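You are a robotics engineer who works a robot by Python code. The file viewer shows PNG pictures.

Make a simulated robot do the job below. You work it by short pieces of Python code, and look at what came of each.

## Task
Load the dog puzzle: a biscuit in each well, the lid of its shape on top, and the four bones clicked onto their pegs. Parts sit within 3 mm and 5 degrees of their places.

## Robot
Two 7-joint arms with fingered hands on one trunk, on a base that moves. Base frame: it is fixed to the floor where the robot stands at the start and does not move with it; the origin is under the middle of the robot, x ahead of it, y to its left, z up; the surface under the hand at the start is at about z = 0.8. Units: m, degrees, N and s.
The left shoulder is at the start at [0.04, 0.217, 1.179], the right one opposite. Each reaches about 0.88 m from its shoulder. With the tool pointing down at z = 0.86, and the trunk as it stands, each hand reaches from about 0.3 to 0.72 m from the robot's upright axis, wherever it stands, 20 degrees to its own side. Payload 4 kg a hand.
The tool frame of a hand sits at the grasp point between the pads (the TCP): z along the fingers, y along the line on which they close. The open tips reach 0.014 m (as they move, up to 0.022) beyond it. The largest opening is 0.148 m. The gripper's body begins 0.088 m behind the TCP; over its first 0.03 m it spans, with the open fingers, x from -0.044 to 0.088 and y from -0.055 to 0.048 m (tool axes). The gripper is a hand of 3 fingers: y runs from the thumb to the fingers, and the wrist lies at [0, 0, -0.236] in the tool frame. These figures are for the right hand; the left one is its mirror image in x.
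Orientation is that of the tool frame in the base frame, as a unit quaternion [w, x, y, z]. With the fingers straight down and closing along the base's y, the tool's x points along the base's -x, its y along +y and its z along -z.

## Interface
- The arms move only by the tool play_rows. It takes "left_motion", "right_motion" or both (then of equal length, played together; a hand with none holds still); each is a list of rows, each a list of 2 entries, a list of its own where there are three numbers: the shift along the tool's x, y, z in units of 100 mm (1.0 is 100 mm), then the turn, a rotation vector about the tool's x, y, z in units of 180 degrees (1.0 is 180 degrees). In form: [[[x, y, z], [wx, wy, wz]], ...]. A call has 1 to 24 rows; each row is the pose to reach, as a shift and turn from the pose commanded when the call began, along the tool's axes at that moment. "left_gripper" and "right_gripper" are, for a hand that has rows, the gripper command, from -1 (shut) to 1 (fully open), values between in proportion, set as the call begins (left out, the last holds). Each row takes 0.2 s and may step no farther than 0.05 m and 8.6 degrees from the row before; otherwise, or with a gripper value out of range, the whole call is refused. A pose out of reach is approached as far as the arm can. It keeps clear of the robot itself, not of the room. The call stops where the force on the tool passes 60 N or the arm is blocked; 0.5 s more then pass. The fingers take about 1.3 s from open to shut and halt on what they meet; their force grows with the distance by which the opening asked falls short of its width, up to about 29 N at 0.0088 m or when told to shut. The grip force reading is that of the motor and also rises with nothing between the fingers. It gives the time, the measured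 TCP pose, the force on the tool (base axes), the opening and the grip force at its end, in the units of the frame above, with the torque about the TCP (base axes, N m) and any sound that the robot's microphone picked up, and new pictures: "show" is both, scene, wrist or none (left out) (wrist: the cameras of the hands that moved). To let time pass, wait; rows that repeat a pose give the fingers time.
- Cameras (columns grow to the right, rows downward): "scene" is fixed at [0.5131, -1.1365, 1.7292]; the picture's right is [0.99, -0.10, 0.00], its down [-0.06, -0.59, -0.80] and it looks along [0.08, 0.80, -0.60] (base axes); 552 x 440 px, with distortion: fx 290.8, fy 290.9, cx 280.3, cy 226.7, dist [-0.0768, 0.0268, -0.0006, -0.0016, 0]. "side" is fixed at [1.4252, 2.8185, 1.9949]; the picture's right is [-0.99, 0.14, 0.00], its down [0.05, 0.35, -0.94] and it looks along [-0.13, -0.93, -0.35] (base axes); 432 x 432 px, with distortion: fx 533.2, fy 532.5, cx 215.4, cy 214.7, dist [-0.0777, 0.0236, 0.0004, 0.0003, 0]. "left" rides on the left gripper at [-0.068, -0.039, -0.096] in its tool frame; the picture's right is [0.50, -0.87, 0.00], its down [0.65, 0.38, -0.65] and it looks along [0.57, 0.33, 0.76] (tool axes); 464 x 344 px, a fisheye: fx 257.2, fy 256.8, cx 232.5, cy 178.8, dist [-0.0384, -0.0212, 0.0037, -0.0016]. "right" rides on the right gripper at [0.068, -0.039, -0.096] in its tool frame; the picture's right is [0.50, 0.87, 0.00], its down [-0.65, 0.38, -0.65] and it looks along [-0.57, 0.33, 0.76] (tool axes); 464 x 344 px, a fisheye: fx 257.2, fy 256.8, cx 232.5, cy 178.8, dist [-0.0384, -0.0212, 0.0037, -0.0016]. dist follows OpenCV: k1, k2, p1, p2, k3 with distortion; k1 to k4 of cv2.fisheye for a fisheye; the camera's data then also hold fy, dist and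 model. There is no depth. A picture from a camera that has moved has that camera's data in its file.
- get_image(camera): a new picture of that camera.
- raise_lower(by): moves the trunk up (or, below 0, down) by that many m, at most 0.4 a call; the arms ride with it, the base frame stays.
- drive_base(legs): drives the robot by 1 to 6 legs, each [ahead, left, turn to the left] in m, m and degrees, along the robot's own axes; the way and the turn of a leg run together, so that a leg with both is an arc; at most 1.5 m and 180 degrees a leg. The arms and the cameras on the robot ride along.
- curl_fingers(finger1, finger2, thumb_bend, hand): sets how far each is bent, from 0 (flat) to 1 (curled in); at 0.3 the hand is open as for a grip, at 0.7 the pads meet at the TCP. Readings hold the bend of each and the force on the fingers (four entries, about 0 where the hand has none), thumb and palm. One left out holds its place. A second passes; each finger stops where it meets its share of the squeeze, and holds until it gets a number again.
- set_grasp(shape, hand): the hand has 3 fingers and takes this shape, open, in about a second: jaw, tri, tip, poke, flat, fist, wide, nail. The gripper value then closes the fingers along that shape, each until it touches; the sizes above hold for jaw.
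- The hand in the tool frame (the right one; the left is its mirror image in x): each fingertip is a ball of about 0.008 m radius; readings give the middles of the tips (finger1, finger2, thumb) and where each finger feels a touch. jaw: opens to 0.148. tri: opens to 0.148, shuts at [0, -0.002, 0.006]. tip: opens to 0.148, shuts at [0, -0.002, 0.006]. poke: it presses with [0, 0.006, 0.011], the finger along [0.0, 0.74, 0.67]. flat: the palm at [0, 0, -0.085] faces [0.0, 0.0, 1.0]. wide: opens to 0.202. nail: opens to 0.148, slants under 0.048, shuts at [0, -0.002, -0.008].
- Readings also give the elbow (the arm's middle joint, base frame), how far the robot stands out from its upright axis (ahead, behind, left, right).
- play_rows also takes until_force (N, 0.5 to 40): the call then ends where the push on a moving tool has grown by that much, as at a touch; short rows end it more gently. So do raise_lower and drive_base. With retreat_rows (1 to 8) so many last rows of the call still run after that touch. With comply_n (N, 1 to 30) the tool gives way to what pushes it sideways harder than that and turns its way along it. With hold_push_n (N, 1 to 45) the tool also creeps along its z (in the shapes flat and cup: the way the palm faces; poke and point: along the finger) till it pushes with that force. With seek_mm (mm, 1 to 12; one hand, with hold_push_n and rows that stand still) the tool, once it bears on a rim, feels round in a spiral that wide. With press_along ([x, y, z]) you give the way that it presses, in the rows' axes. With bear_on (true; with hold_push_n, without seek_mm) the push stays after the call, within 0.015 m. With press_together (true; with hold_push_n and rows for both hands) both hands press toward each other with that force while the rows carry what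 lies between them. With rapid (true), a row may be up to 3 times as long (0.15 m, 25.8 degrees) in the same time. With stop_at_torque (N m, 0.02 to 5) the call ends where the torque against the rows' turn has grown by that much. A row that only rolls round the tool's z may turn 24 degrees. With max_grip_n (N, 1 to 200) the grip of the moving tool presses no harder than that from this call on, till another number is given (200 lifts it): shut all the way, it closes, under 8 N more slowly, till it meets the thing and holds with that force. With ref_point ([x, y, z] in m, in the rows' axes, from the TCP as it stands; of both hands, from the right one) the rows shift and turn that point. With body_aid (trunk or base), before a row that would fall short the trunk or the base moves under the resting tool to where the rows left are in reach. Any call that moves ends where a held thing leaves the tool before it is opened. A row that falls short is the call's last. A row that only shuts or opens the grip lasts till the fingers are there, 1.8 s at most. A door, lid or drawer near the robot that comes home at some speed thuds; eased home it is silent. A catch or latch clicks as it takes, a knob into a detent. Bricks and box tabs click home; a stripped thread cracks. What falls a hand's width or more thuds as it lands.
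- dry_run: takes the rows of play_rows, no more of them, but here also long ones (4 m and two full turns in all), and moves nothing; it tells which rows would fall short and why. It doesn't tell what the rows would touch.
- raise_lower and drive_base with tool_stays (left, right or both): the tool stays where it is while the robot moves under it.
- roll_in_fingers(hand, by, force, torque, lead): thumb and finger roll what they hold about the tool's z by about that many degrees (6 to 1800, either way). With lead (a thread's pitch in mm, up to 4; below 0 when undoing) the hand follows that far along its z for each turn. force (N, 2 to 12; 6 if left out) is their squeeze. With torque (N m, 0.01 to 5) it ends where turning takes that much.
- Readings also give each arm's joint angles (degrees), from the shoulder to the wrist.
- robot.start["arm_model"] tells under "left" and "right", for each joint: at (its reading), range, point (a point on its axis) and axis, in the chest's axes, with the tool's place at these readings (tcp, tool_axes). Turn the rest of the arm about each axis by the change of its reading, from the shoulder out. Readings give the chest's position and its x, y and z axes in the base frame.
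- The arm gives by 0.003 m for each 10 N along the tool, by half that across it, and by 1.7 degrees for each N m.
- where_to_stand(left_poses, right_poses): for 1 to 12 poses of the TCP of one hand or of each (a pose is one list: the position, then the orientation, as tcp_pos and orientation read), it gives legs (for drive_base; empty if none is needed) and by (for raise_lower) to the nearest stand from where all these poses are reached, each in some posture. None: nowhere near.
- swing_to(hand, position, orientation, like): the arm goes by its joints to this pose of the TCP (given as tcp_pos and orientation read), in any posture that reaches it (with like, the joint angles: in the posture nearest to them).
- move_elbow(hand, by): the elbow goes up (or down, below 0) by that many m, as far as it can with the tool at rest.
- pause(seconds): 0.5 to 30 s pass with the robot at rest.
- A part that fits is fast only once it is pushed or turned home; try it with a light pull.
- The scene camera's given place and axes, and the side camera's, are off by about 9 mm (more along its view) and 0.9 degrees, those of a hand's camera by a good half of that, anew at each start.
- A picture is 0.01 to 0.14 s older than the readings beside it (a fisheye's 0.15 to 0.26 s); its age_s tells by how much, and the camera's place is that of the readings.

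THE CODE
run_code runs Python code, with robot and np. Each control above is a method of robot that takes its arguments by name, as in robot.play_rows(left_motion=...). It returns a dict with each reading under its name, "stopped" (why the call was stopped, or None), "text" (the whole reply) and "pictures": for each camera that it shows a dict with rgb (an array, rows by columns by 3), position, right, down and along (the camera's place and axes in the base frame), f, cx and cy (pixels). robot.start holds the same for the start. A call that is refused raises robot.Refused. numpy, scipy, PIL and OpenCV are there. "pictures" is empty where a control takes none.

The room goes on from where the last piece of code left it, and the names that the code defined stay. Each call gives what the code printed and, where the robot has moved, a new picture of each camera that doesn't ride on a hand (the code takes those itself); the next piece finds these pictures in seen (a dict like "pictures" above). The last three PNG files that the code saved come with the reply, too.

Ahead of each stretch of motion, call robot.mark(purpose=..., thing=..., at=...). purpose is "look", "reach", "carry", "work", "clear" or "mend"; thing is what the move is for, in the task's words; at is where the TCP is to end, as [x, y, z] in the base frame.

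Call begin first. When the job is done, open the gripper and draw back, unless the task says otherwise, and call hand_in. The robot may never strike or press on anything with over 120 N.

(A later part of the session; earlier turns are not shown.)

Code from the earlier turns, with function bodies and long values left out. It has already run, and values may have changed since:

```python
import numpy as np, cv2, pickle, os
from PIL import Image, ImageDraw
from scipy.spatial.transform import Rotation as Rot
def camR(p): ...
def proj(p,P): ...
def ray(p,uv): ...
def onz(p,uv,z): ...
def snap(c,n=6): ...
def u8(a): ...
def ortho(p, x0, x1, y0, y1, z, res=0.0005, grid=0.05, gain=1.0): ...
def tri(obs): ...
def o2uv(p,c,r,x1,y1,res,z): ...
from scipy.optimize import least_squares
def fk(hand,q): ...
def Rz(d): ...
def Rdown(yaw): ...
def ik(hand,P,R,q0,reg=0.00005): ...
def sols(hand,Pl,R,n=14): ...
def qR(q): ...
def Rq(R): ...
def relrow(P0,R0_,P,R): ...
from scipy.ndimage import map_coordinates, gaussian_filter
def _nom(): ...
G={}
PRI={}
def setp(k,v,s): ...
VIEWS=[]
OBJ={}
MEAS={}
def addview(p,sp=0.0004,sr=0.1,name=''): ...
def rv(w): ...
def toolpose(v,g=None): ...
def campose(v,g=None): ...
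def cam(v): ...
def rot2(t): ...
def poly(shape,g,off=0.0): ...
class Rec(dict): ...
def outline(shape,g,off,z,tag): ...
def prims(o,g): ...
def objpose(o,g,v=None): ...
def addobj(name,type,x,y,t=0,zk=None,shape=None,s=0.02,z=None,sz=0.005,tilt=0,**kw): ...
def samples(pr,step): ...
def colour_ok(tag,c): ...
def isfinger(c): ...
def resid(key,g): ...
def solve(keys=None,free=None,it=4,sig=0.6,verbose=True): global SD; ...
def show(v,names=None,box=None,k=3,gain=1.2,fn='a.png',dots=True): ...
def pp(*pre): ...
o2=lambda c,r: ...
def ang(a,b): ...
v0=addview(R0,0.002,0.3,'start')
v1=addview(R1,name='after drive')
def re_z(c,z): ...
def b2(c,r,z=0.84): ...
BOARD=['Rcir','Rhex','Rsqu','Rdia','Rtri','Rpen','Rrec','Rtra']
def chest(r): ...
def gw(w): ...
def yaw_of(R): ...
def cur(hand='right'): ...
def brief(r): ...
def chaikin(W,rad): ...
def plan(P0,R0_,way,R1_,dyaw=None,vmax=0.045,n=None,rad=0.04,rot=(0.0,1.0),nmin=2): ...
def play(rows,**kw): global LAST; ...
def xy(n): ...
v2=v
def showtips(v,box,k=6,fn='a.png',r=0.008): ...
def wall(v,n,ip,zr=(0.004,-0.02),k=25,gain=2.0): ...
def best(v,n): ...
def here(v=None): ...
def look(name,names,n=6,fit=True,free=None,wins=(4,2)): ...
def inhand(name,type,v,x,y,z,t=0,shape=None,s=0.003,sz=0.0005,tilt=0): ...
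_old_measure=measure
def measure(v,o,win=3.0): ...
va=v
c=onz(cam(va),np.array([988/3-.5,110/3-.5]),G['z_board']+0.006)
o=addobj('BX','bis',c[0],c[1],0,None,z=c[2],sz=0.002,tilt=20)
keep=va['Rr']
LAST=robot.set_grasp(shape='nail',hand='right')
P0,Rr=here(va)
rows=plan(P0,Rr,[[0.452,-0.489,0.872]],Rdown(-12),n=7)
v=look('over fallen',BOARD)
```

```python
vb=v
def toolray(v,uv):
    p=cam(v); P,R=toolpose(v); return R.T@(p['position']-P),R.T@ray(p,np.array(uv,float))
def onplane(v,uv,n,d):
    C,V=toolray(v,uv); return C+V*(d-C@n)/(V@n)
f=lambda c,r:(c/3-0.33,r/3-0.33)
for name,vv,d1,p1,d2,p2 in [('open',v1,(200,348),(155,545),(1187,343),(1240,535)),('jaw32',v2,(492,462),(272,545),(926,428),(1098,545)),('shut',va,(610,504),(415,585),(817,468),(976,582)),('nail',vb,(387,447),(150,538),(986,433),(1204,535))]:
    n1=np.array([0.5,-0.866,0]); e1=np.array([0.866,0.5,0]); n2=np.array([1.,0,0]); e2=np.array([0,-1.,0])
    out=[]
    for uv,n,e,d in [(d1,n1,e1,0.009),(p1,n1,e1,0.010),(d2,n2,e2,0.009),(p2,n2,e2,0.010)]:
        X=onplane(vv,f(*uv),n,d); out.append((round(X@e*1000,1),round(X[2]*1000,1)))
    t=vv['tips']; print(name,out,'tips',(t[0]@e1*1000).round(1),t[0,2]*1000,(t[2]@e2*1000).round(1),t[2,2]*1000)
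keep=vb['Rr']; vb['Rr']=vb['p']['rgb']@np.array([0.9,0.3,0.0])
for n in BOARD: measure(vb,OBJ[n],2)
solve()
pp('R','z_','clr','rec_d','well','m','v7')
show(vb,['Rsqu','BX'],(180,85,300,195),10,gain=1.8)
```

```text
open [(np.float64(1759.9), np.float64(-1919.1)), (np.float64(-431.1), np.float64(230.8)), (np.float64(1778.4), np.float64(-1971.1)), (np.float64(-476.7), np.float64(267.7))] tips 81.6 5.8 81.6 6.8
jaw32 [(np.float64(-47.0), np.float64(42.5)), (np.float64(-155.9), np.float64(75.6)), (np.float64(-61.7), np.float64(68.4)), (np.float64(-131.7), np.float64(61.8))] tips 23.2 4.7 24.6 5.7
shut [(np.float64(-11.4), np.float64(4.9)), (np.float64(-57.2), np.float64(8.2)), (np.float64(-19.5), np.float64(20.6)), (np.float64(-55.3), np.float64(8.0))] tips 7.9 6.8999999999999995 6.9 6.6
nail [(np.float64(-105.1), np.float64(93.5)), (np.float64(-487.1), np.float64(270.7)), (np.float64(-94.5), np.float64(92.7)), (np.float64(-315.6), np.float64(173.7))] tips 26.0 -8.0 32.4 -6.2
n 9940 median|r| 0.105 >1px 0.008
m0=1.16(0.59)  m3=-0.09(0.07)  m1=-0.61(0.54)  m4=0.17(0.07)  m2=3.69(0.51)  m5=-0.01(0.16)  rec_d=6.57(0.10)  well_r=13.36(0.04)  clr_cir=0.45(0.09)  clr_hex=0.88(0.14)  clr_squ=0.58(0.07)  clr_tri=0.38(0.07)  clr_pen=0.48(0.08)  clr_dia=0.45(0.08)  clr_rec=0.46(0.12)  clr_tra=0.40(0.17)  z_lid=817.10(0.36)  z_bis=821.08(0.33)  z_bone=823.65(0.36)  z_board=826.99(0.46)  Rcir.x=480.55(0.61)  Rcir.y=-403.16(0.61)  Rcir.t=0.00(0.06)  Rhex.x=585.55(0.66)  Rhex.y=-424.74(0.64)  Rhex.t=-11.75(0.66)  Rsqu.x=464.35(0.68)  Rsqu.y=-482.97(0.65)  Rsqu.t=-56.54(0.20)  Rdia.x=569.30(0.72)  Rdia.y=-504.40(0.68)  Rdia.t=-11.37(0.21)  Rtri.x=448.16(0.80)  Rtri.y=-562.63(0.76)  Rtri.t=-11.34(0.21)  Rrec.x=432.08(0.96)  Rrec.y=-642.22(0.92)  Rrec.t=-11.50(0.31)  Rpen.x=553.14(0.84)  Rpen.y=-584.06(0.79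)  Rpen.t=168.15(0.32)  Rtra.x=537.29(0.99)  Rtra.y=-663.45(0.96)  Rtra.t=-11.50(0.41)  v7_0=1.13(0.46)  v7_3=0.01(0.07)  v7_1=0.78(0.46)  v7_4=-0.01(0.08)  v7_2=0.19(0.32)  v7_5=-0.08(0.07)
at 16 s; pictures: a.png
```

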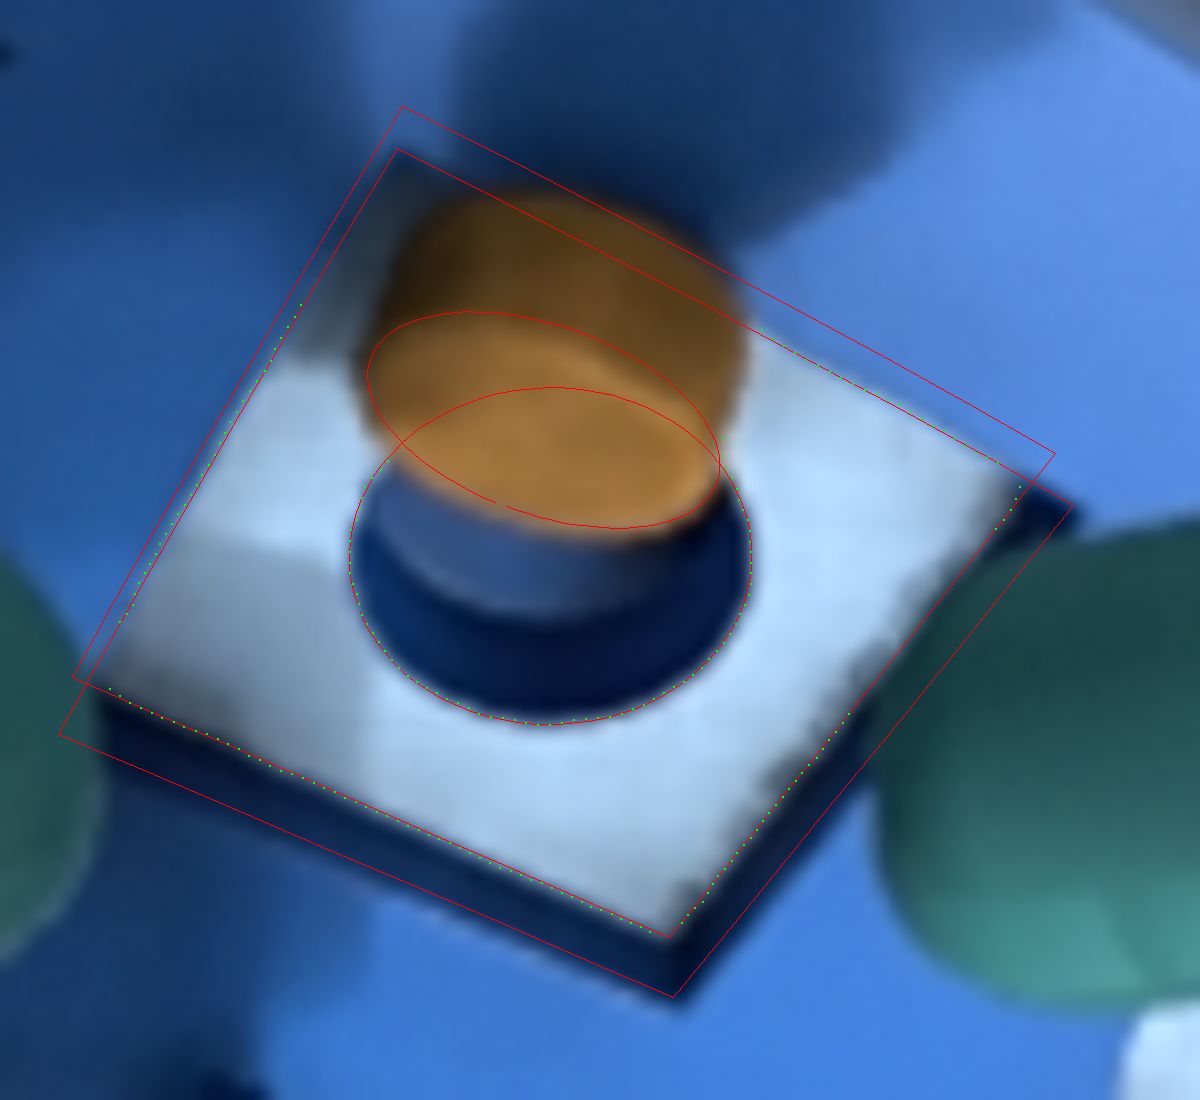

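```python
for name,vv,d2,p2,d1,p1 in [('open',v1,(200,348),(155,545),(1187,343),(1240,535)),('jaw32',v2,(492,462),(272,545),(926,428),(1098,545)),('shut',va,(610,504),(415,585),(817,468),(976,582)),('nail',vb,(387,447),(150,538),(986,433),(1204,535))]:
    n1=np.array([0.5,-0.866,0]); e1=np.array([0.866,0.5,0]); n2=np.array([1.,0,0]); e2=np.array([0,-1.,0])
    out=[]
    for uv,n,e,d in [(d1,n1,e1,0.009),(p1,n1,e1,0.010),(d2,n2,e2,0.009),(p2,n2,e2,0.010)]:
        X=onplane(vv,f(*uv),n,d); out.append((float(round(X@e*1000,1)),float(round(X[2]*1000,1))))
    t=vv['tips']; print(name,out,'tips',(t[0]@e1*1000).round(1),t[0,2]*1000,(t[2]@e2*1000).round(1),t[2,2]*1000)
def drawcyl(im,v,C,n,r,h,box,k):
    d=ImageDraw.Draw(im); a=np.cross(n,[0,1,0]); a/=np.linalg.norm(a); b=np.cross(n,a); an=np.linspace(0,2*np.pi,60)
    for hh in (0,h):
        X=C+hh*n+r*(np.cos(an)[:,None]*a+np.sin(an)[:,None]*b)
        d.line([tuple(x) for x in (proj(cam(v),X)-np.array(box[:2])+0.5)*k-0.5],fill=(0,255,255))
# silhouette fit of a cylinder in both views
def sil(v,box):
    im=v['p']['rgb']; k=6; c=cv2.resize(im[box[1]:box[3],box[0]:box[2]],None,fx=k,fy=k,interpolation=cv2.INTER_CUBIC)
    m=((c[...,0]-c[...,2])>2).astype(np.uint8); cs,_=cv2.findContours(m,cv2.RETR_EXTERNAL,cv2.CHAIN_APPROX_NONE); c=max(cs,key=len)[:,0][::6]
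    return (c+0.5)/k-0.5+np.array(box[:2])
SS=[(va,sil(va,(300,10,360,62))),(vb,sil(vb,(205,95,265,145)))]
def fsil(x):
    n=rv(np.array([x[3],x[4],0]))@np.array([0,0,1.]); a=np.cross(n,[0,1,0]); a/=np.linalg.norm(a); b=np.cross(n,a); an=np.linspace(0,2*np.pi,90)
    X=np.concatenate([x[:3]+hh*n+x[5]*(np.cos(an)[:,None]*a+np.sin(an)[:,None]*b) for hh in(0,0.01)]); out=[]
    for v,s in SS:
        U=proj(cam(v),X); D=np.stack([np.cos(an),np.sin(an)],1); out.append((U@D.T).max(0)-(s@D.T).max(0))
    return np.concatenate(out)
s=least_squares(fsil,[0.4436,-0.4875,0.8256,0.1,0.5,0.011],x_scale=[.001,.001,.001,.1,.1,.001],loss='soft_l1',f_scale=0.3); print(s.x[:3],np.degrees(s.x[3:5]),s.x[5],np.abs(s.fun).mean())
BXc=s.x[:3]; BXn=rv(np.array([s.x[3],s.x[4],0]))@np.array([0,0,1.])
print('board frame',rot2(np.radians(11.45))@(BXc[:2]-xy('Rsqu')),BXn)
i1=show(vb,['Rsqu'],(190,85,280,175),8,gain=1.8,fn=None); drawcyl(i1,vb,BXc,BXn,s.x[5],0.01,(190,85),8)
i2=show(va,['Rsqu'],(280,0,370,90),8,gain=1.8,fn=None); drawcyl(i2,va,BXc,BXn,s.x[5],0.01,(280,0),8)
Image.fromarray(np.hstack([np.array(i1),np.array(i2)])).save('a.png')
```

```text
open [(76.7, -16.9), (65.2, -48.5), (77.0, -18.0), (64.5, -49.3)] tips 81.6 5.8 81.6 6.8
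jaw32 [(39.4, -11.2), (51.3, -41.9), (34.8, -15.6), (53.5, -43.0)] tips 23.2 4.7 24.6 5.7
shut [(23.8, -9.6), (38.2, -40.0), (18.3, -13.8), (38.3, -40.4)] tips 7.9 6.8999999999999995 6.9 6.6
nail [(46.2, -17.2), (61.7, -46.5), (47.6, -21.0), (65.4, -48.8)] tips 26.0 -8.0 32.4 -6.2
[ 0.44263612 -0.48844902  0.82634847] [ 7.92015327 32.37352575] 0.010810069388904563 0.32533636171267855
board frame [-0.0201923  -0.00968477] [ 0.53369564 -0.13056815  0.83553631]
at 16 s; pictures: a.png
```

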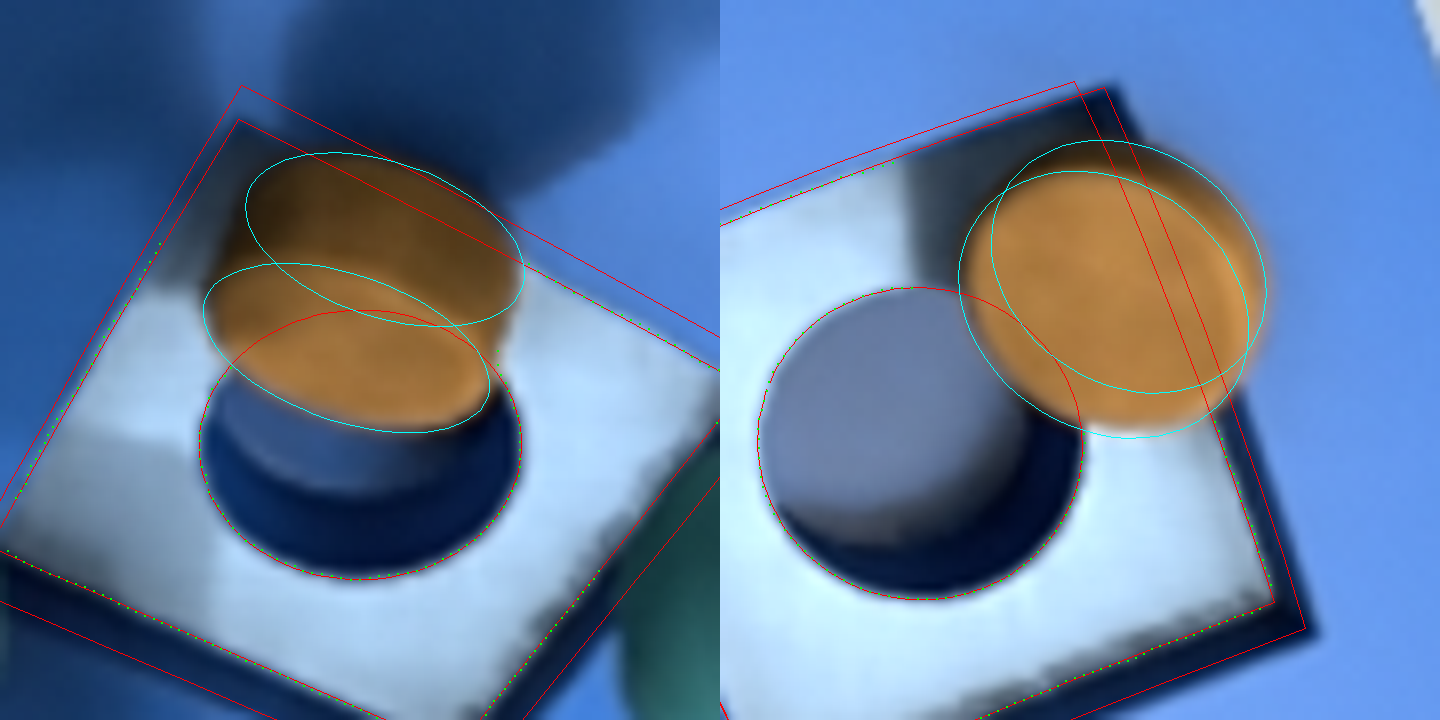

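```python
ZB=G['z_board']; ZF=ZB-0.0066; Cq=xy('Rsqu'); Rb=rot2(np.radians(11.45))
def sdf(P):
    q=(P[:,:2]-Cq)@Rb.T; z=P[:,2]
    din=0.0240-np.abs(q).max(1)
    d1=np.where(z>ZB,np.hypot(np.maximum(din,0),z-ZB),np.where(din>0,din,np.maximum(din,z-ZB)))
    dw=0.0133-np.linalg.norm(q,axis=1)
    d2=np.where(z>ZF,np.hypot(np.maximum(dw,0),z-ZF),np.where(dw>0,dw,np.maximum(dw,z-ZF)))
    return np.minimum(d1,d2)
E=[np.array([0.866,0.5,0]),np.array([-0.866,0.5,0]),np.array([0,-1.,0])]
def fingers(rho):
    out=[]
    for e,sl in zip(E,(45,45,26)):
        tip=e*rho+[0,0,0.005]; d=e*np.sin(np.radians(sl))-np.array([0,0,np.cos(np.radians(sl))])
        out.append(tip+np.linspace(0,0.03,11)[:,None]*d)
    return np.array(out)
res=[]
for yaw in range(70,115,4):
  for dt in (-12,-8,-4,0,4):
    for dl in (-10,-5,0,5):
        w=np.cross([0,0,1],BXn); ang_=np.arcsin(np.linalg.norm(w)); w/=np.linalg.norm(w); dn=np.cross(w,[0,0,1.])
        R=rv(w*(ang_+np.radians(dt)))@rv(dn*np.radians(dl))@Rdown(yaw)
        for h in np.arange(0.003,0.012,0.0002):
            T=BXc+h*BXn-R@[0,0,0.005]
            cl=np.array([[sdf(F@R.T+T).min()-0.008 for F in fingers(rho)] for rho in (0.0215,0.0185)])
            if cl.min()>-0.0003: break
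        hs=(fingers(0.0185)[:,0]@R.T+T-BXc)@BXn
        res.append((hs.max(),h,yaw,dt,dl,hs.round(4),cl.min(0).round(4),R,T))
res.sort(key=lambda x:x[0]+x[1]*0.5)
for x in res[:14]: print(x[1:7])
```

```text
(np.float64(0.0052000000000000015), 98, -8, -10, array([0.008 , 0.0012, 0.0064]), array([-0.0003,  0.0001,  0.0005]))
(np.float64(0.005400000000000001), 94, -8, -10, array([0.008 , 0.0014, 0.0069]), array([ 0.0004, -0.0002,  0.    ]))
(np.float64(0.006000000000000002), 98, -12, -10, array([0.0086, 0.001 , 0.0084]), array([ 0.0003, -0.0002,  0.0018]))
(np.float64(0.006400000000000001), 94, -8, -5, array([0.0074, 0.0034, 0.0084]), array([-0.0002,  0.0016,  0.0005]))
(np.float64(0.006800000000000002), 98, -4, -5, array([0.0082, 0.0048, 0.0074]), array([-0.0003,  0.0033,  0.0002]))
(np.float64(0.006000000000000002), 102, -12, -10, array([0.0088, 0.0011, 0.0081]), array([-0.0001,  0.0003,  0.0022]))
(np.float64(0.006000000000000002), 102, -8, -10, array([0.009 , 0.0021, 0.0069]), array([-0.0001,  0.0013,  0.0011]))
(np.float64(0.007200000000000002), 94, -4, -5, array([0.0085, 0.0052, 0.0079]), array([ 0.0007,  0.0031, -0.0002]))
(np.float64(0.006000000000000002), 102, -4, -10, array([0.0091, 0.0031, 0.0058]), array([-0.0002,  0.0023, -0.0002]))
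(np.float64(0.007000000000000002), 98, -8, -5, array([0.0082, 0.004 , 0.0088]), array([-0.0002,  0.0025,  0.0014]))
(np.float64(0.006000000000000002), 90, -12, -5, array([0.0064, 0.0022, 0.0094]), array([-0.0003, -0.0001, -0.0002]))
(np.float64(0.006400000000000001), 98, -4, -10, array([0.0094, 0.0034, 0.0064]), array([ 0.0008,  0.0021, -0.0003]))
(np.float64(0.008400000000000001), 98, 0, 0, array([0.0084, 0.0084, 0.0084]), array([-0.0002,  0.0064, -0.    ]))
(np.float64(0.006600000000000002), 94, -12, -10, array([0.0089, 0.0016, 0.0093]), array([ 0.0012, -0.0002,  0.0011]))
at 16 s; pictures: none, as the robot has not moved
```

```python
w=np.cross([0,0,1],BXn); ang_=np.arcsin(np.linalg.norm(w)); w/=np.linalg.norm(w); dn=np.cross(w,[0,0,1.])
RX=rv(w*(ang_+np.radians(-6)))@rv(dn*np.radians(-5))@Rdown(96)
for h in np.arange(0.003,0.012,0.0001):
    TX=BXc+h*BXn-RX@[0,0,0.005]
    cl=np.array([[sdf(F@RX.T+TX).min()-0.008 for F in fingers(rho)] for rho in (0.0215,0.0185)])
    if cl.min()>-0.0003: break
print(h,TX,(fingers(0.0185)[:,0]@RX.T+TX-BXc)@BXn,cl)
P0,Rr=here(vb)
A=TX-RX[:,2]*0.022
rows=plan(P0,Rr,[(P0+A)/2+[0.005,0,0.012],A],RX,dyaw=108)
rows.append(rows[-1])
print(len(rows),A,robot.dry_run(right_motion=rows)['text'])
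robot.mark(purpose='mend',thing='biscuit',at=[float(x) for x in TX])
LAST=robot.set_grasp(shape='jaw',hand='right')
r=play(rows,right_gripper=gw(0.029),max_grip_n=200)
v=look('tilted approach',BOARD); vc=v; print(here()[0],np.degrees(Rot.from_matrix(here()[1]@RX.T).as_rotvec()))
im=show(v,BOARD,gain=1.6,fn=None); drawcyl(im,v,BXc,BXn,0.011,0.01,(0,0),3); im.save('a.png')
```

```text
0.006499999999999994 [ 0.4484299  -0.48941783  0.83620451] [0.0077337  0.00398804 0.00777826] [[ 0.00018815  0.00325054  0.00039717]
 [-0.00028557  0.00234951  0.00138925]]
18 [ 0.45865883 -0.48994636  0.85567474] every row is in reach
right fingertips at the last pose, as now bent (base frame): [[0.453, -0.515, 0.867], [0.448, -0.471, 0.87], [0.485, -0.488, 0.849]]
stopped None; time_s 21.1; tcp_pos [0.4593, -0.4929, 0.8555]; ft_force [-1.1, -0.2, -0.2]; moment [0.0, -0.02, 0.04]; width 0.028; gripper_force 0.2; finger forces [0.0, 0.1, 0.0, 0.1, 0.0, 0.0]; fingertips [[0.0202, 0.0115, 0.0061], [-0.0196, 0.0109, 0.0049], [-0.0004, -0.0217, 0.0058]]; joint angles [-2.0, 103.0, -36.6, 106.1, -97.8, 88.7, -11.8]; yaw 97.11 chest z 1.1797
   > right joints allow a turn about the tool's z of: [180.0, -160.0]
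n 670 median|r| 0.26 >1px 0.087
[ 0.45874523 -0.49122771  0.85550668] [-0.1688592  -0.20706644 -0.79702193]
at 21 s; pictures: scene, side, a.png
```

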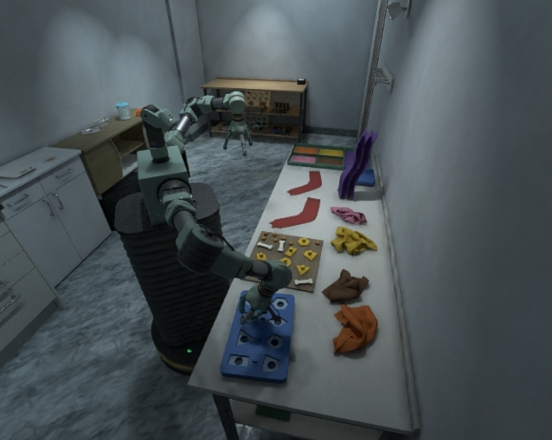

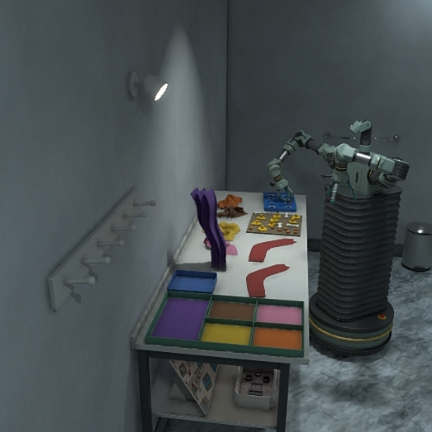

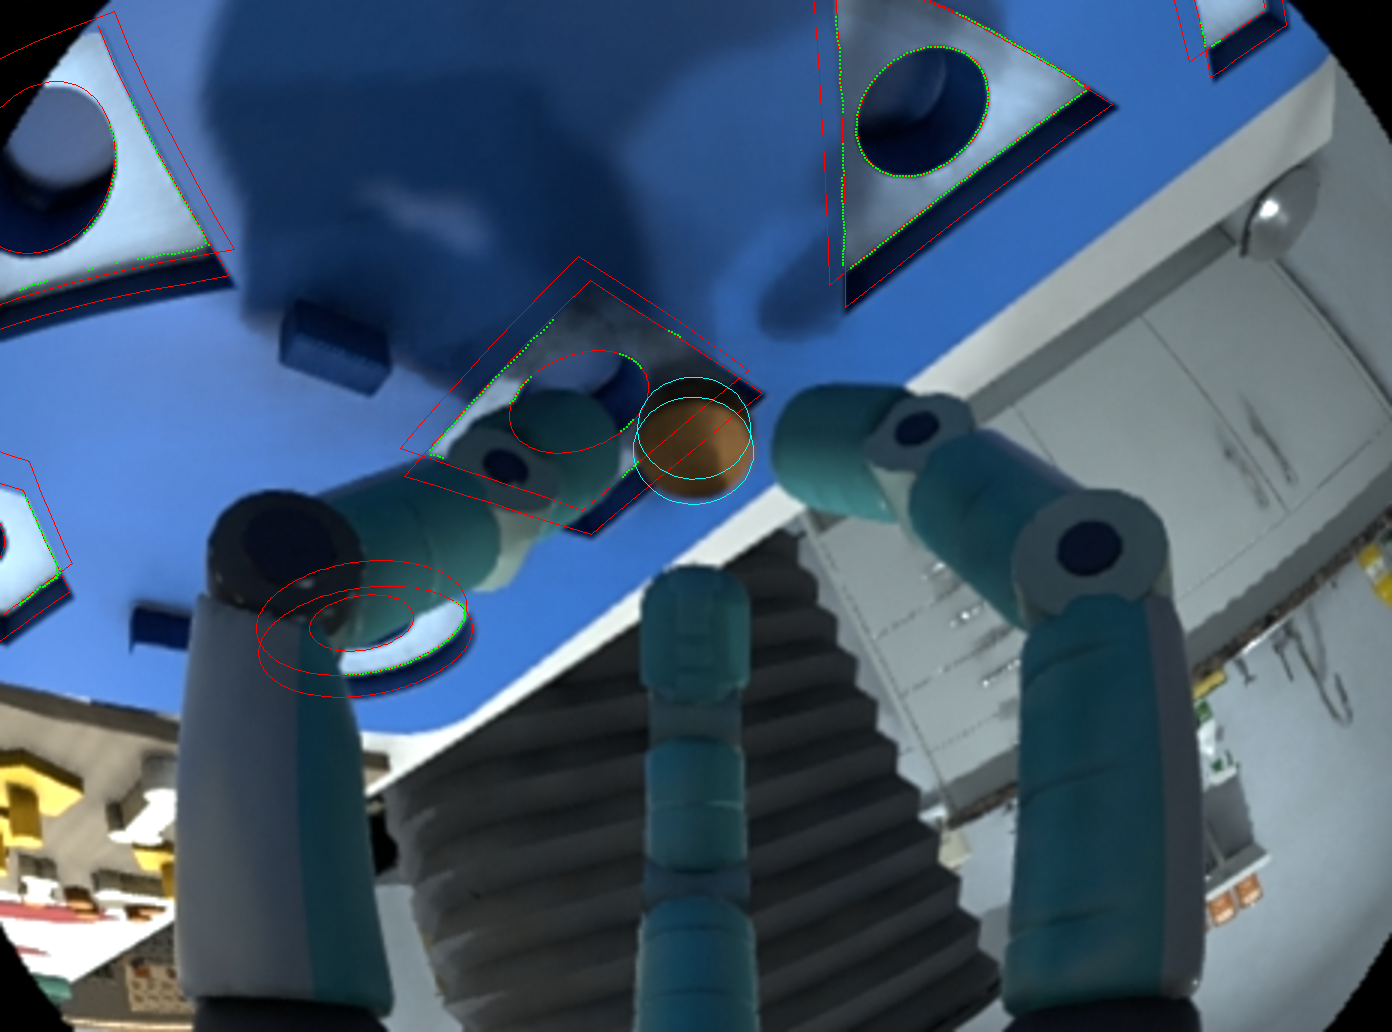

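```python
for _ in range(2):
    for n in BOARD: measure(vc,OBJ[n],3)
    solve()
pp('Rsqu','z_','clr','rec_d','well','m','v8')
SS=SS[:2]+[(vc,sil(vc,(205,120,258,172)))]
s=least_squares(fsil,list(BXc)+[0.14,0.56,0.011],x_scale=[.001,.001,.001,.1,.1,.001],loss='soft_l1',f_scale=0.3); print(s.x[:3],np.degrees(s.x[3:5]),s.x[5],np.abs(s.fun).mean())
BXc=s.x[:3]; BXn=rv(np.array([s.x[3],s.x[4],0]))@np.array([0,0,1.])
im=show(vc,BOARD,(0,40,300,200),5,gain=1.8,fn=None); drawcyl(im,vc,BXc,BXn,s.x[5],0.01,(0,40),5); im.save('a.png')
P0,Rr=here(vc); print(Rr.T@(BXc+0.0065*BXn-P0))
```

```text
n 10656 median|r| 0.109 >1px 0.011
n 10655 median|r| 0.107 >1px 0.009
m0=1.72(0.39)  m3=-0.03(0.06)  m1=-0.98(0.38)  m4=0.14(0.06)  m2=3.18(0.42)  m5=0.08(0.14)  rec_d=6.77(0.08)  well_r=13.41(0.04)  clr_cir=0.49(0.09)  clr_hex=0.85(0.13)  clr_squ=0.61(0.07)  clr_tri=0.54(0.06)  clr_pen=0.49(0.07)  clr_dia=0.51(0.07)  clr_rec=0.56(0.12)  clr_tra=0.48(0.16)  z_lid=817.23(0.34)  z_bis=821.16(0.32)  z_bone=823.81(0.34)  z_board=827.52(0.41)  Rsqu.x=463.92(0.42)  Rsqu.y=-483.79(0.43)  Rsqu.t=-56.50(0.18)  v8_0=0.49(0.51)  v8_3=0.04(0.08)  v8_1=0.24(0.48)  v8_4=-0.21(0.08)  v8_2=-0.19(0.30)  v8_5=-0.73(0.07)  
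[ 0.44210845 -0.48937262  0.82696348] [ 8.66390467 32.57585168] 0.010583294681508888 0.586145478233368
[-0.00093281 -0.00018775  0.02664835]
at 21 s; pictures: a.png
```

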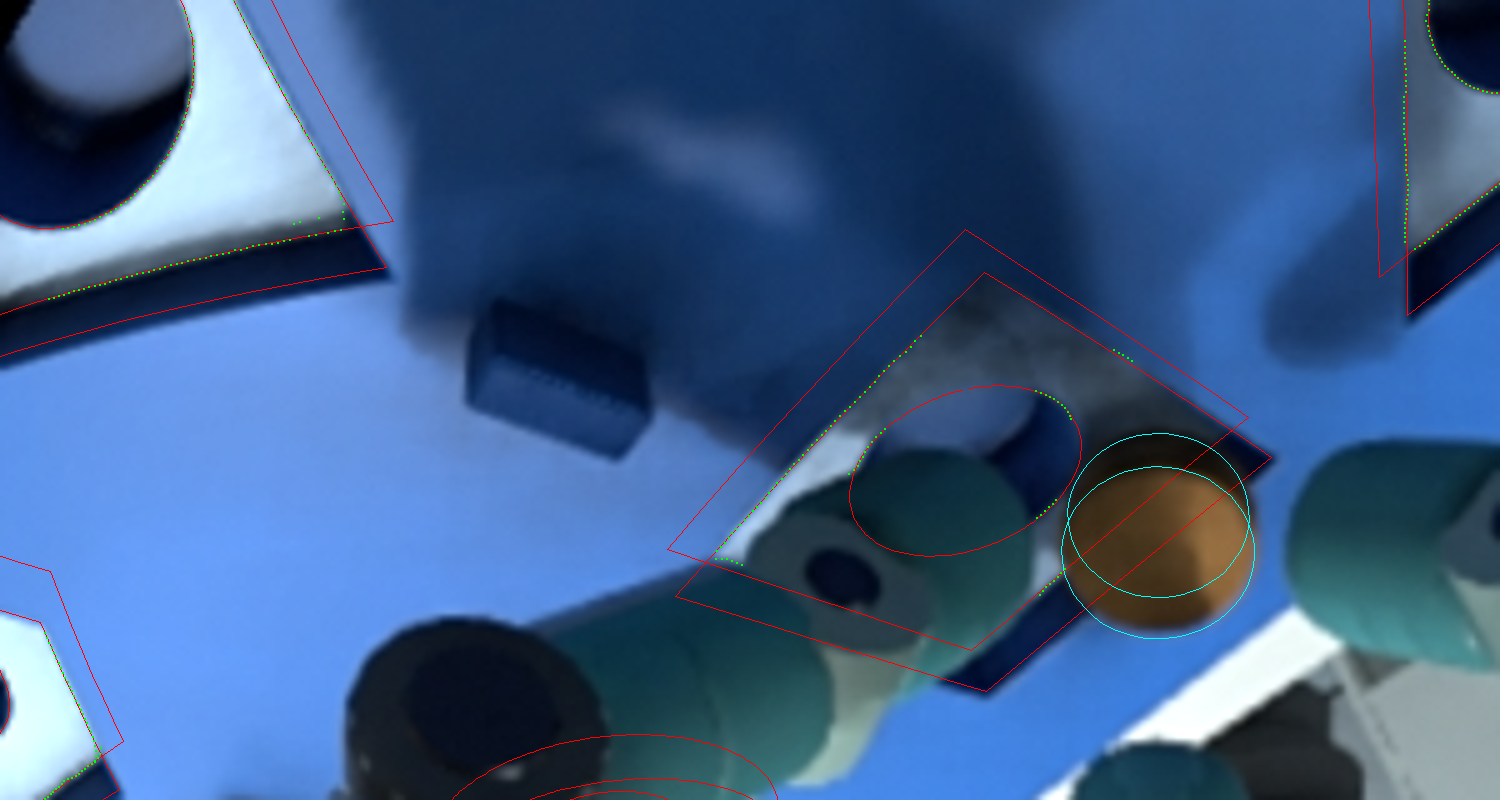

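```python
rows=[[[-0.009,-0.002,z],[0,0,0]] for z in (0.04,0.085,0.13,0.17,0.195,0.21,0.222,0.232)]
r=play(rows,until_force=2.5)
v=look('tilted touch',BOARD); P0,Rr=here(); print(Rr.T@(BXc+0.0065*BXn-P0))
im=show(v,BOARD,(100,60,360,260),5,gain=2.0,fn=None); drawcyl(im,v,BXc,BXn,0.011,0.01,(100,60),5); im.save('a.png')
```

```text
stopped stopped in row 6 (right hand): the force on the tool changed by as much as was asked; the commanded pose now lies on the row's line, as far along as the tool got; time_s 22.8; tcp_pos [0.4502, -0.4913, 0.8393]; ft_force [0.1, -0.2, 0.6]; moment [0.01, 0.01, 0.03]; width 0.0281; gripper_force 0.0; finger forces [0.2, 0.1, 0.0, 0.0, 0.0, 0.0]; fingertips [[0.0202, 0.0115, 0.0061], [-0.0196, 0.0109, 0.0049], [-0.0004, -0.0217, 0.0058]]; joint angles [-2.3, 101.9, -38.4, 106.8, -98.5, 86.1, -9.8]; yaw 97.11 chest z 1.1797
   > right joints allow a turn about the tool's z of: [180.0, -160.0]
   > stopped in row 6 (right hand): the force on the tool changed by as much as was asked; the commanded pose now lies on the row's line, as far along as the tool got
n 478 median|r| 0.415 >1px 0.169
[ 0.00011408 -0.00087915  0.007386  ]
at 23 s; pictures: scene, side, a.png
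```

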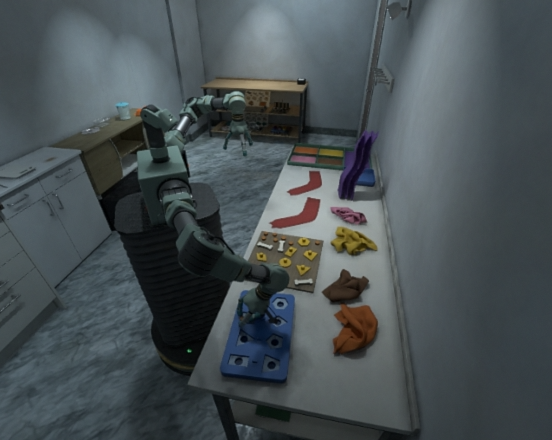

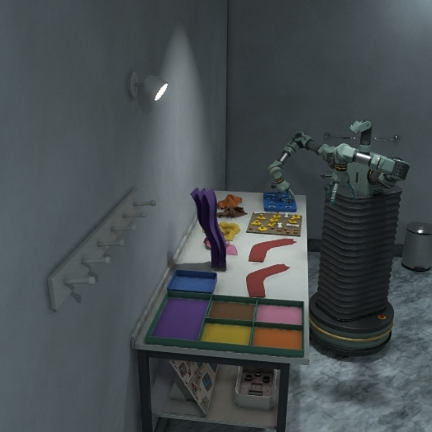

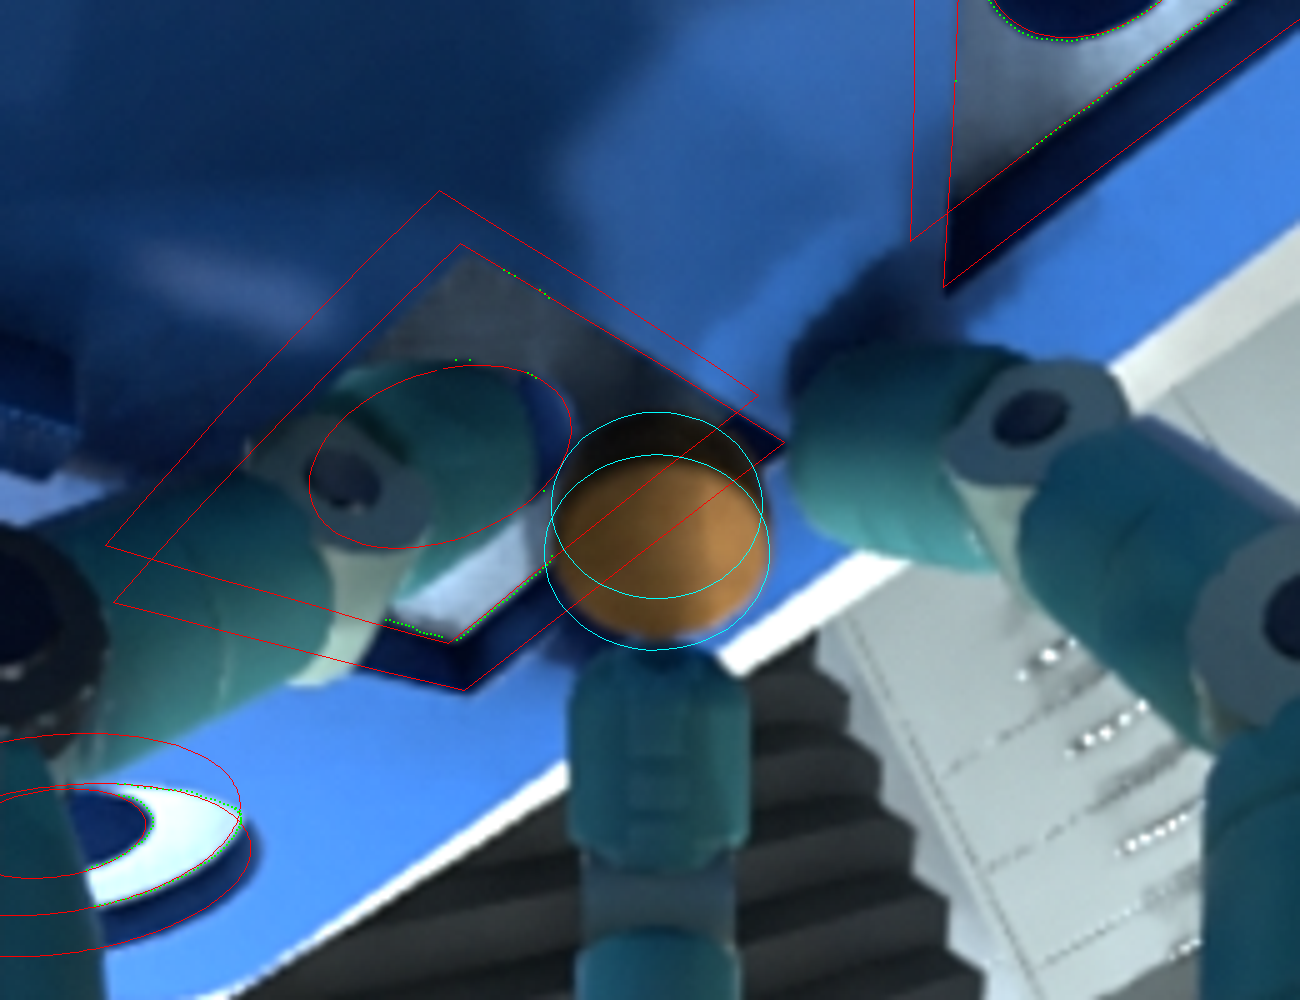

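```python
vd=v
_prims0=prims
setp('cham',0.0,0.002)
def prims(o,g):
    P=_prims0(o,g)
    if o['type']=='rec': P=P+outline(o['shape'],g,g['clr_'+o['shape']]+g['cham'],0,'top')
    return P
def measure(v,o,win=3.0):
    p=cam(v); img=v['p']['rgb']
    if 'CH' not in v:
        Y=img@np.array([0.45,0.5,0.05]); Rr_=img@np.array([0.8,0.3,-0.1])
        v['CH']=dict(lid=Y,knob=Y,bone=Y,bis=img@np.array([1.1,0,-0.9]),rim=Rr_,floor=Rr_,well=Rr_,top=img@np.array([0.1,0.4,0.6]),peg=img@np.array([0.1,0.4,0.6])*2)
    Po,Ro=objpose(o,G,v); Cl=Ro.T@(p['position']-Po); step=max(np.linalg.norm(Cl)/257*1.3,0.0006)
    out=[]; ts=np.arange(-win-2.5,win+2.51,0.25)
    for ip,pr in enumerate(prims(o,G)):
        tag=pr[3]; Q,N=samples(pr,step); D=Cl-Q; facing=(D*N).sum(1)/np.linalg.norm(D,axis=1); wallpx=np.abs(facing)*0.007/(step/1.3)
        ok=np.ones(len(Q),bool)
        if tag in o.get('skip',()): continue
        if tag=='rim': ok&=facing>0.05
        if tag=='floor': ok&=(facing<0)&(wallpx>2.5)
        if tag=='top': ok&=(facing<0)&(wallpx>3.5)
        if tag=='knob': ok&=facing>0.12
        if tag=='peg': ok&=facing>0.15
        if tag=='lid':
            k=np.array([G['tra_k'],0]) if o['shape']=='tra' else np.zeros(2)
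            for h in np.linspace(0,G['knob_h']+0.002,8):
                X=Q+D*((h-Q[:,2])/D[:,2])[:,None]; ok&=np.linalg.norm(X[:,:2]-k,axis=1)>G['knob_r']+0.003
        if tag in('well','floor'):
            X=Q+D*((0-Q[:,2])/D[:,2])[:,None]
            if o['shape']=='cir': ok&=np.linalg.norm(X[:,:2],axis=1)<G['cir_r']-1.0*step
            else:
                V=poly(o['shape'],G,G['clr_'+o['shape']]-1.5*step); E_=np.roll(V,-1,0)-V
                ok&=((X[:,None,0]-V[:,0])*E_[:,1]-(X[:,None,1]-V[:,1])*E_[:,0]<0).all(1)
        T=np.cross([0,0,1],N); W=Q@Ro.T+Po
        uv=proj(p,W); ut=proj(p,W+1e-4*T@Ro.T)-uv; un=proj(p,W+1e-4*N@Ro.T)-uv
        ut/=np.linalg.norm(ut,axis=1)[:,None]+1e-12; n=np.stack([ut[:,1],-ut[:,0]],1); sc=(n*un).sum(1); n*=np.sign(sc)[:,None]; sc=np.abs(sc)/1e-4
        if tag in('well','top'): n=-n
        ok&=(uv[:,0]>5)&(uv[:,0]<458)&(uv[:,1]>4)&(uv[:,1]<339)&(np.hypot(uv[:,0]-232.5,uv[:,1]-178.8)<240)
        if not ok.any(): continue
        uv,n,sc,ut=uv[ok],n[ok],sc[ok],ut[ok]
        S=uv[:,None]+ts[None,:,None]*n[:,None]; ch=v['CH'][tag]
        pf=sum(map_coordinates(ch,[(S+e*ut[:,None])[...,1],(S+e*ut[:,None])[...,0]],order=1) for e in(-0.6,0,0.6))/3
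        gr=-gaussian_filter1d(pf,2.0,axis=1,order=1,mode='nearest')*4
        w=np.where(np.abs(ts)<=win,np.exp(-0.5*(ts/(1.2*win))**2),0); j=np.argmax(gr*w,1); I=np.arange(len(j)); j=np.clip(j,2,len(ts)-3)
        for _ in range(4):
            j=np.clip(j+np.where(gr[I,j+1]>gr[I,j],1,np.where(gr[I,j-1]>gr[I,j],-1,0)),2,len(ts)-3)
        a,b,c=gr[I,j-1],gr[I,j],gr[I,j+1]; t=ts[j]+0.25*np.clip(0.5*(a-c)/np.minimum(a-2*b+c,-1e-9),-1,1)
        m=uv+t[:,None]*n
        col=lambda X:np.stack([map_coordinates(img[...,k],[X[:,1],X[:,0]],order=1) for k in range(3)],1)
        ci,co=col(m-2.0*n),col(m+2.5*n)
        cok=(ci[:,2]>1.35*ci[:,1]) if tag in('top','peg') else colour_ok(tag,ci)
        good=(b>(2.0 if tag=='peg' else 3.5))&(np.abs(t)<win)&cok&~isfinger(co)&~isfinger(ci)
        if 'mask' in v: good&=~v['mask'][np.clip(np.round(m[:,1]).astype(int),0,343),np.clip(np.round(m[:,0]).astype(int),0,463)]
        if good.sum()<2: continue
        m=m[good]; q=dict(v['p']); q.update(right=np.array([1.,0,0]),down=np.array([0,1.,0]),along=np.array([0,0,1.]))
        out.append(dict(ip=ip,uv=m,V=ray(q,m),sc=sc[good],tag=tag))
    if out: MEAS[(v['id'],o['name'])]=out
    else: MEAS.pop((v['id'],o['name']),None)
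    return sum(len(x['uv']) for x in out)
from scipy.ndimage import gaussian_filter1d
def resid(key,g):
    v=VIEWS[key[0]]; o=OBJ[key[1]]; C,R=campose(v,g); Po,Ro=objpose(o,g,v); Cl=Ro.T@(C-Po); Rl=Ro.T@R; PR=prims(o,g); out=[]
    for m in MEAS[key]:
        kind,d,z,tag=PR[m['ip']]; V=m['V']@Rl.T; X=Cl[:2]+V[:,:2]*((z-Cl[2])/V[:,2])[:,None]
        if kind=='seg':
            e=d[1]-d[0]; e=e/np.sqrt(e@e); r=(X-d[0])@np.array([e[1],-e[0]])
        else: r=np.linalg.norm(X-d[0],axis=1)-d[1]
        out.append(r*m['sc']-g['eb']*(-1 if tag in('well','top') else 1))
    return np.concatenate(out)
for vv in VIEWS[1:]:
    for i in range(3): PRI['v%d_%d'%(vv['id'],i)]=(0,0.001); PRI['v%d_%d'%(vv['id'],i+3)]=(0,np.radians(0.2 if i<2 else 0.4))
for _ in range(2):
    for vv in (v0,va,vb,vc,vd):
        for n in BOARD:
            if not(vv is v0 and n=='Rpen'): measure(vv,OBJ[n],3)
    solve()
pp('Rsqu','z_','clr','rec_d','well','cham','eb','m','v8','v9')
SS=SS[:3]+[(vd,sil(vd,(205,135,258,192)))]
s=least_squares(fsil,list(BXc)+[0.14,0.56,0.011],x_scale=[.001,.001,.001,.1,.1,.001],loss='soft_l1',f_scale=0.3); print(s.x[:3],np.degrees(s.x[3:5]),s.x[5],np.abs(s.fun).mean())
BXc=s.x[:3]; BXn=rv(np.array([s.x[3],s.x[4],0]))@np.array([0,0,1.])
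P0,Rr=here(vd); print(Rr.T@(BXc+0.0065*BXn-P0))
T=vd['tips']@Rr.T+P0; print('tips',T,'h',(T-BXc)@BXn)
im=show(vd,BOARD,(0,0,464,300),3,gain=2.0,fn=None); drawcyl(im,vd,BXc,BXn,0.011,0.01,(0,0),3); im.save('a.png')
```

```text
n 11788 median|r| 0.112 >1px 0.011
n 11894 median|r| 0.111 >1px 0.012
m0=1.22(0.45)  m3=-0.04(0.07)  m1=-0.99(0.44)  m4=0.18(0.07)  m2=3.77(0.45)  m5=0.09(0.17)  eb=0.14(0.02)  rec_d=7.13(0.05)  well_r=13.39(0.04)  clr_cir=0.73(0.09)  clr_hex=0.97(0.13)  clr_squ=0.69(0.07)  clr_tri=0.66(0.06)  clr_pen=0.57(0.08)  clr_dia=0.62(0.07)  clr_rec=0.66(0.12)  clr_tra=0.67(0.16)  z_lid=817.34(0.35)  z_bis=821.28(0.33)  z_bone=823.90(0.35)  z_board=827.70(0.43)  Rsqu.x=464.38(0.52)  Rsqu.y=-483.42(0.54)  Rsqu.t=-56.43(0.17)  v8_0=1.16(0.60)  v8_3=0.16(0.09)  v8_1=0.55(0.56)  v8_4=-0.12(0.09)  v8_2=-0.02(0.35)  v8_5=-0.93(0.12)  v9_0=0.00(0.60)  v9_3=-0.12(0.09)  v9_1=0.12(0.57)  v9_4=-0.25(0.09)  v9_2=-0.73(0.36)  v9_5=0.30(0.12)  cham=1.00(0.06)  
[ 0.44259968 -0.48919785  0.82662967] [ 5.41335015 31.13253535] 0.010346856796061699 0.704096188411546
[-9.01856226e-05 -7.68034986e-04  7.99018276e-03]
tips [[ 0.43833274 -0.5115694   0.83790578]
 [ 0.43496497 -0.47207742  0.8417634 ]
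 [ 0.46531915 -0.48668611  0.82451753]] h [0.00940961 0.00741176 0.00970415]
at 23 s; pictures: a.png
```

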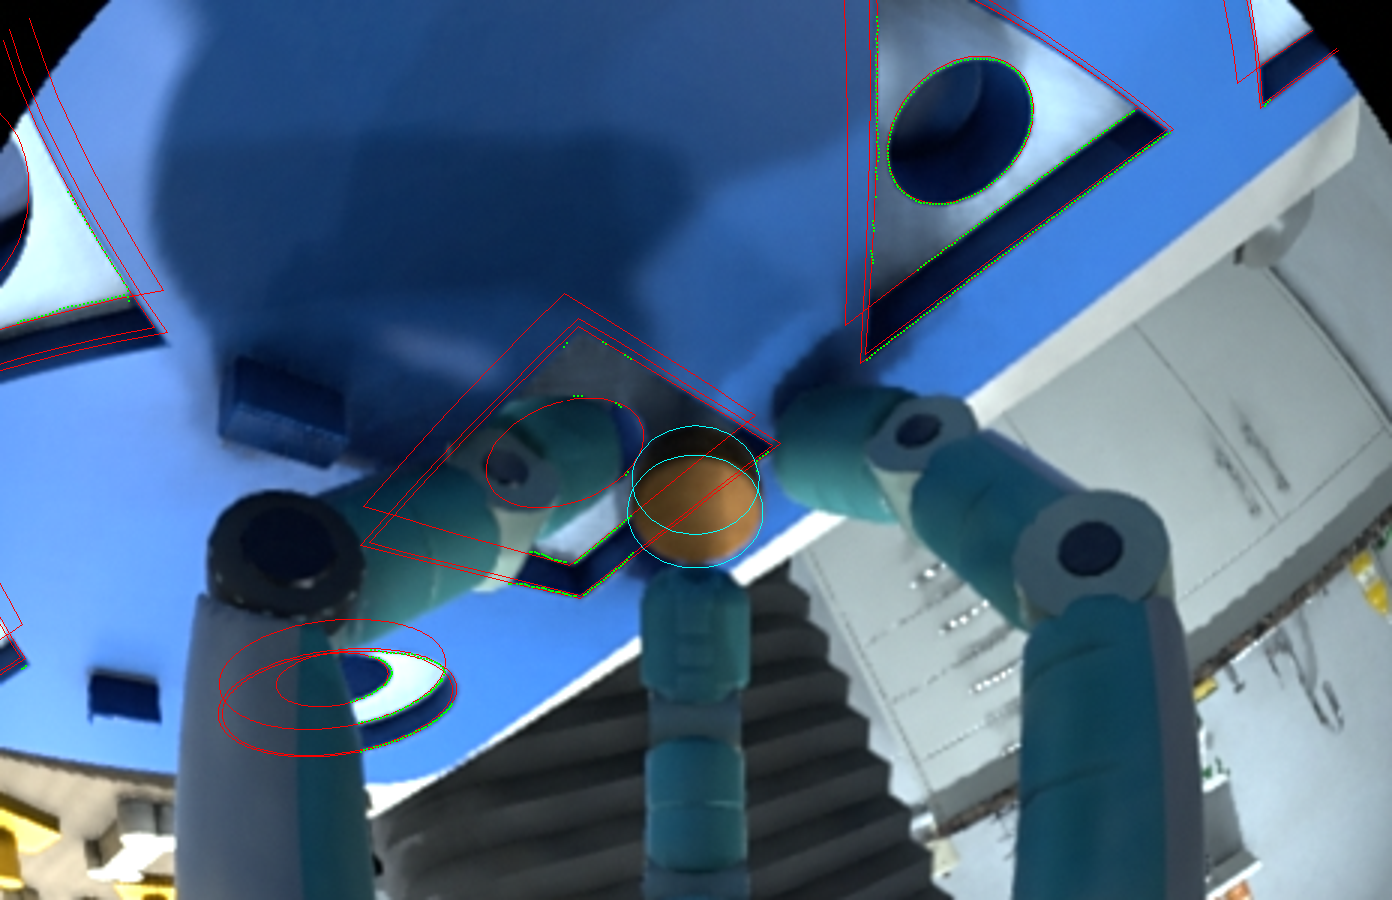

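```python
rows=[[[0,-0.004,z],[0,0,0]] for z in (0.012,0.022,0.028,0.028,0.028)]
r=play(rows,until_force=8)
v=look('tilted deep',BOARD,wins=(6,4,2)); P0,Rr=here(); print(Rr.T@(BXc+0.0065*BXn-P0))
T=v['tips']@Rr.T+P0; print('tips',T,'h',(T-BXc)@BXn)
im=show(v,BOARD,(0,0,464,300),3,gain=2.0,fn=None); drawcyl(im,v,BXc,BXn,0.011,0.01,(0,0),3); im.save('a.png')
```

```text
stopped None; time_s 24.0; tcp_pos [0.4498, -0.4909, 0.838]; ft_force [1.3, -1.5, 6.2]; moment [-0.12, -0.01, 0.03]; width 0.0277; gripper_force 0.1; finger forces [5.2, 0.0, 0.0, 0.0, 0.8, 0.0]; fingertips [[0.0189, 0.0115, 0.0063], [-0.0196, 0.0109, 0.0049], [-0.0004, -0.0217, 0.0058]]; joint angles [-2.4, 101.7, -38.2, 106.9, -98.9, 86.2, -9.5]; yaw 97.27 chest z 1.1797
   > left_mean force: [-0.1, 0.25, -0.21]
   > right_mean force: [0.45, -0.85, 5.15]
   > right_touch: [[0.0209, 0.0071, 0.0155], -, [0.0021, -0.0396, -0.0084]]
   > right joints allow a turn about the tool's z of: [180.0, -160.0]
n 736 median|r| 0.159 >1px 0.003
[-0.00063567  0.00041462  0.00864504]
tips [[ 0.43943262 -0.51063434  0.83787857]
 [ 0.43656026 -0.4724176   0.84185357]
 [ 0.46666484 -0.48719427  0.82431578]] h [0.00987029 0.00834264 0.01027263]
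at 24 s; pictures: scene, side, a.png
```

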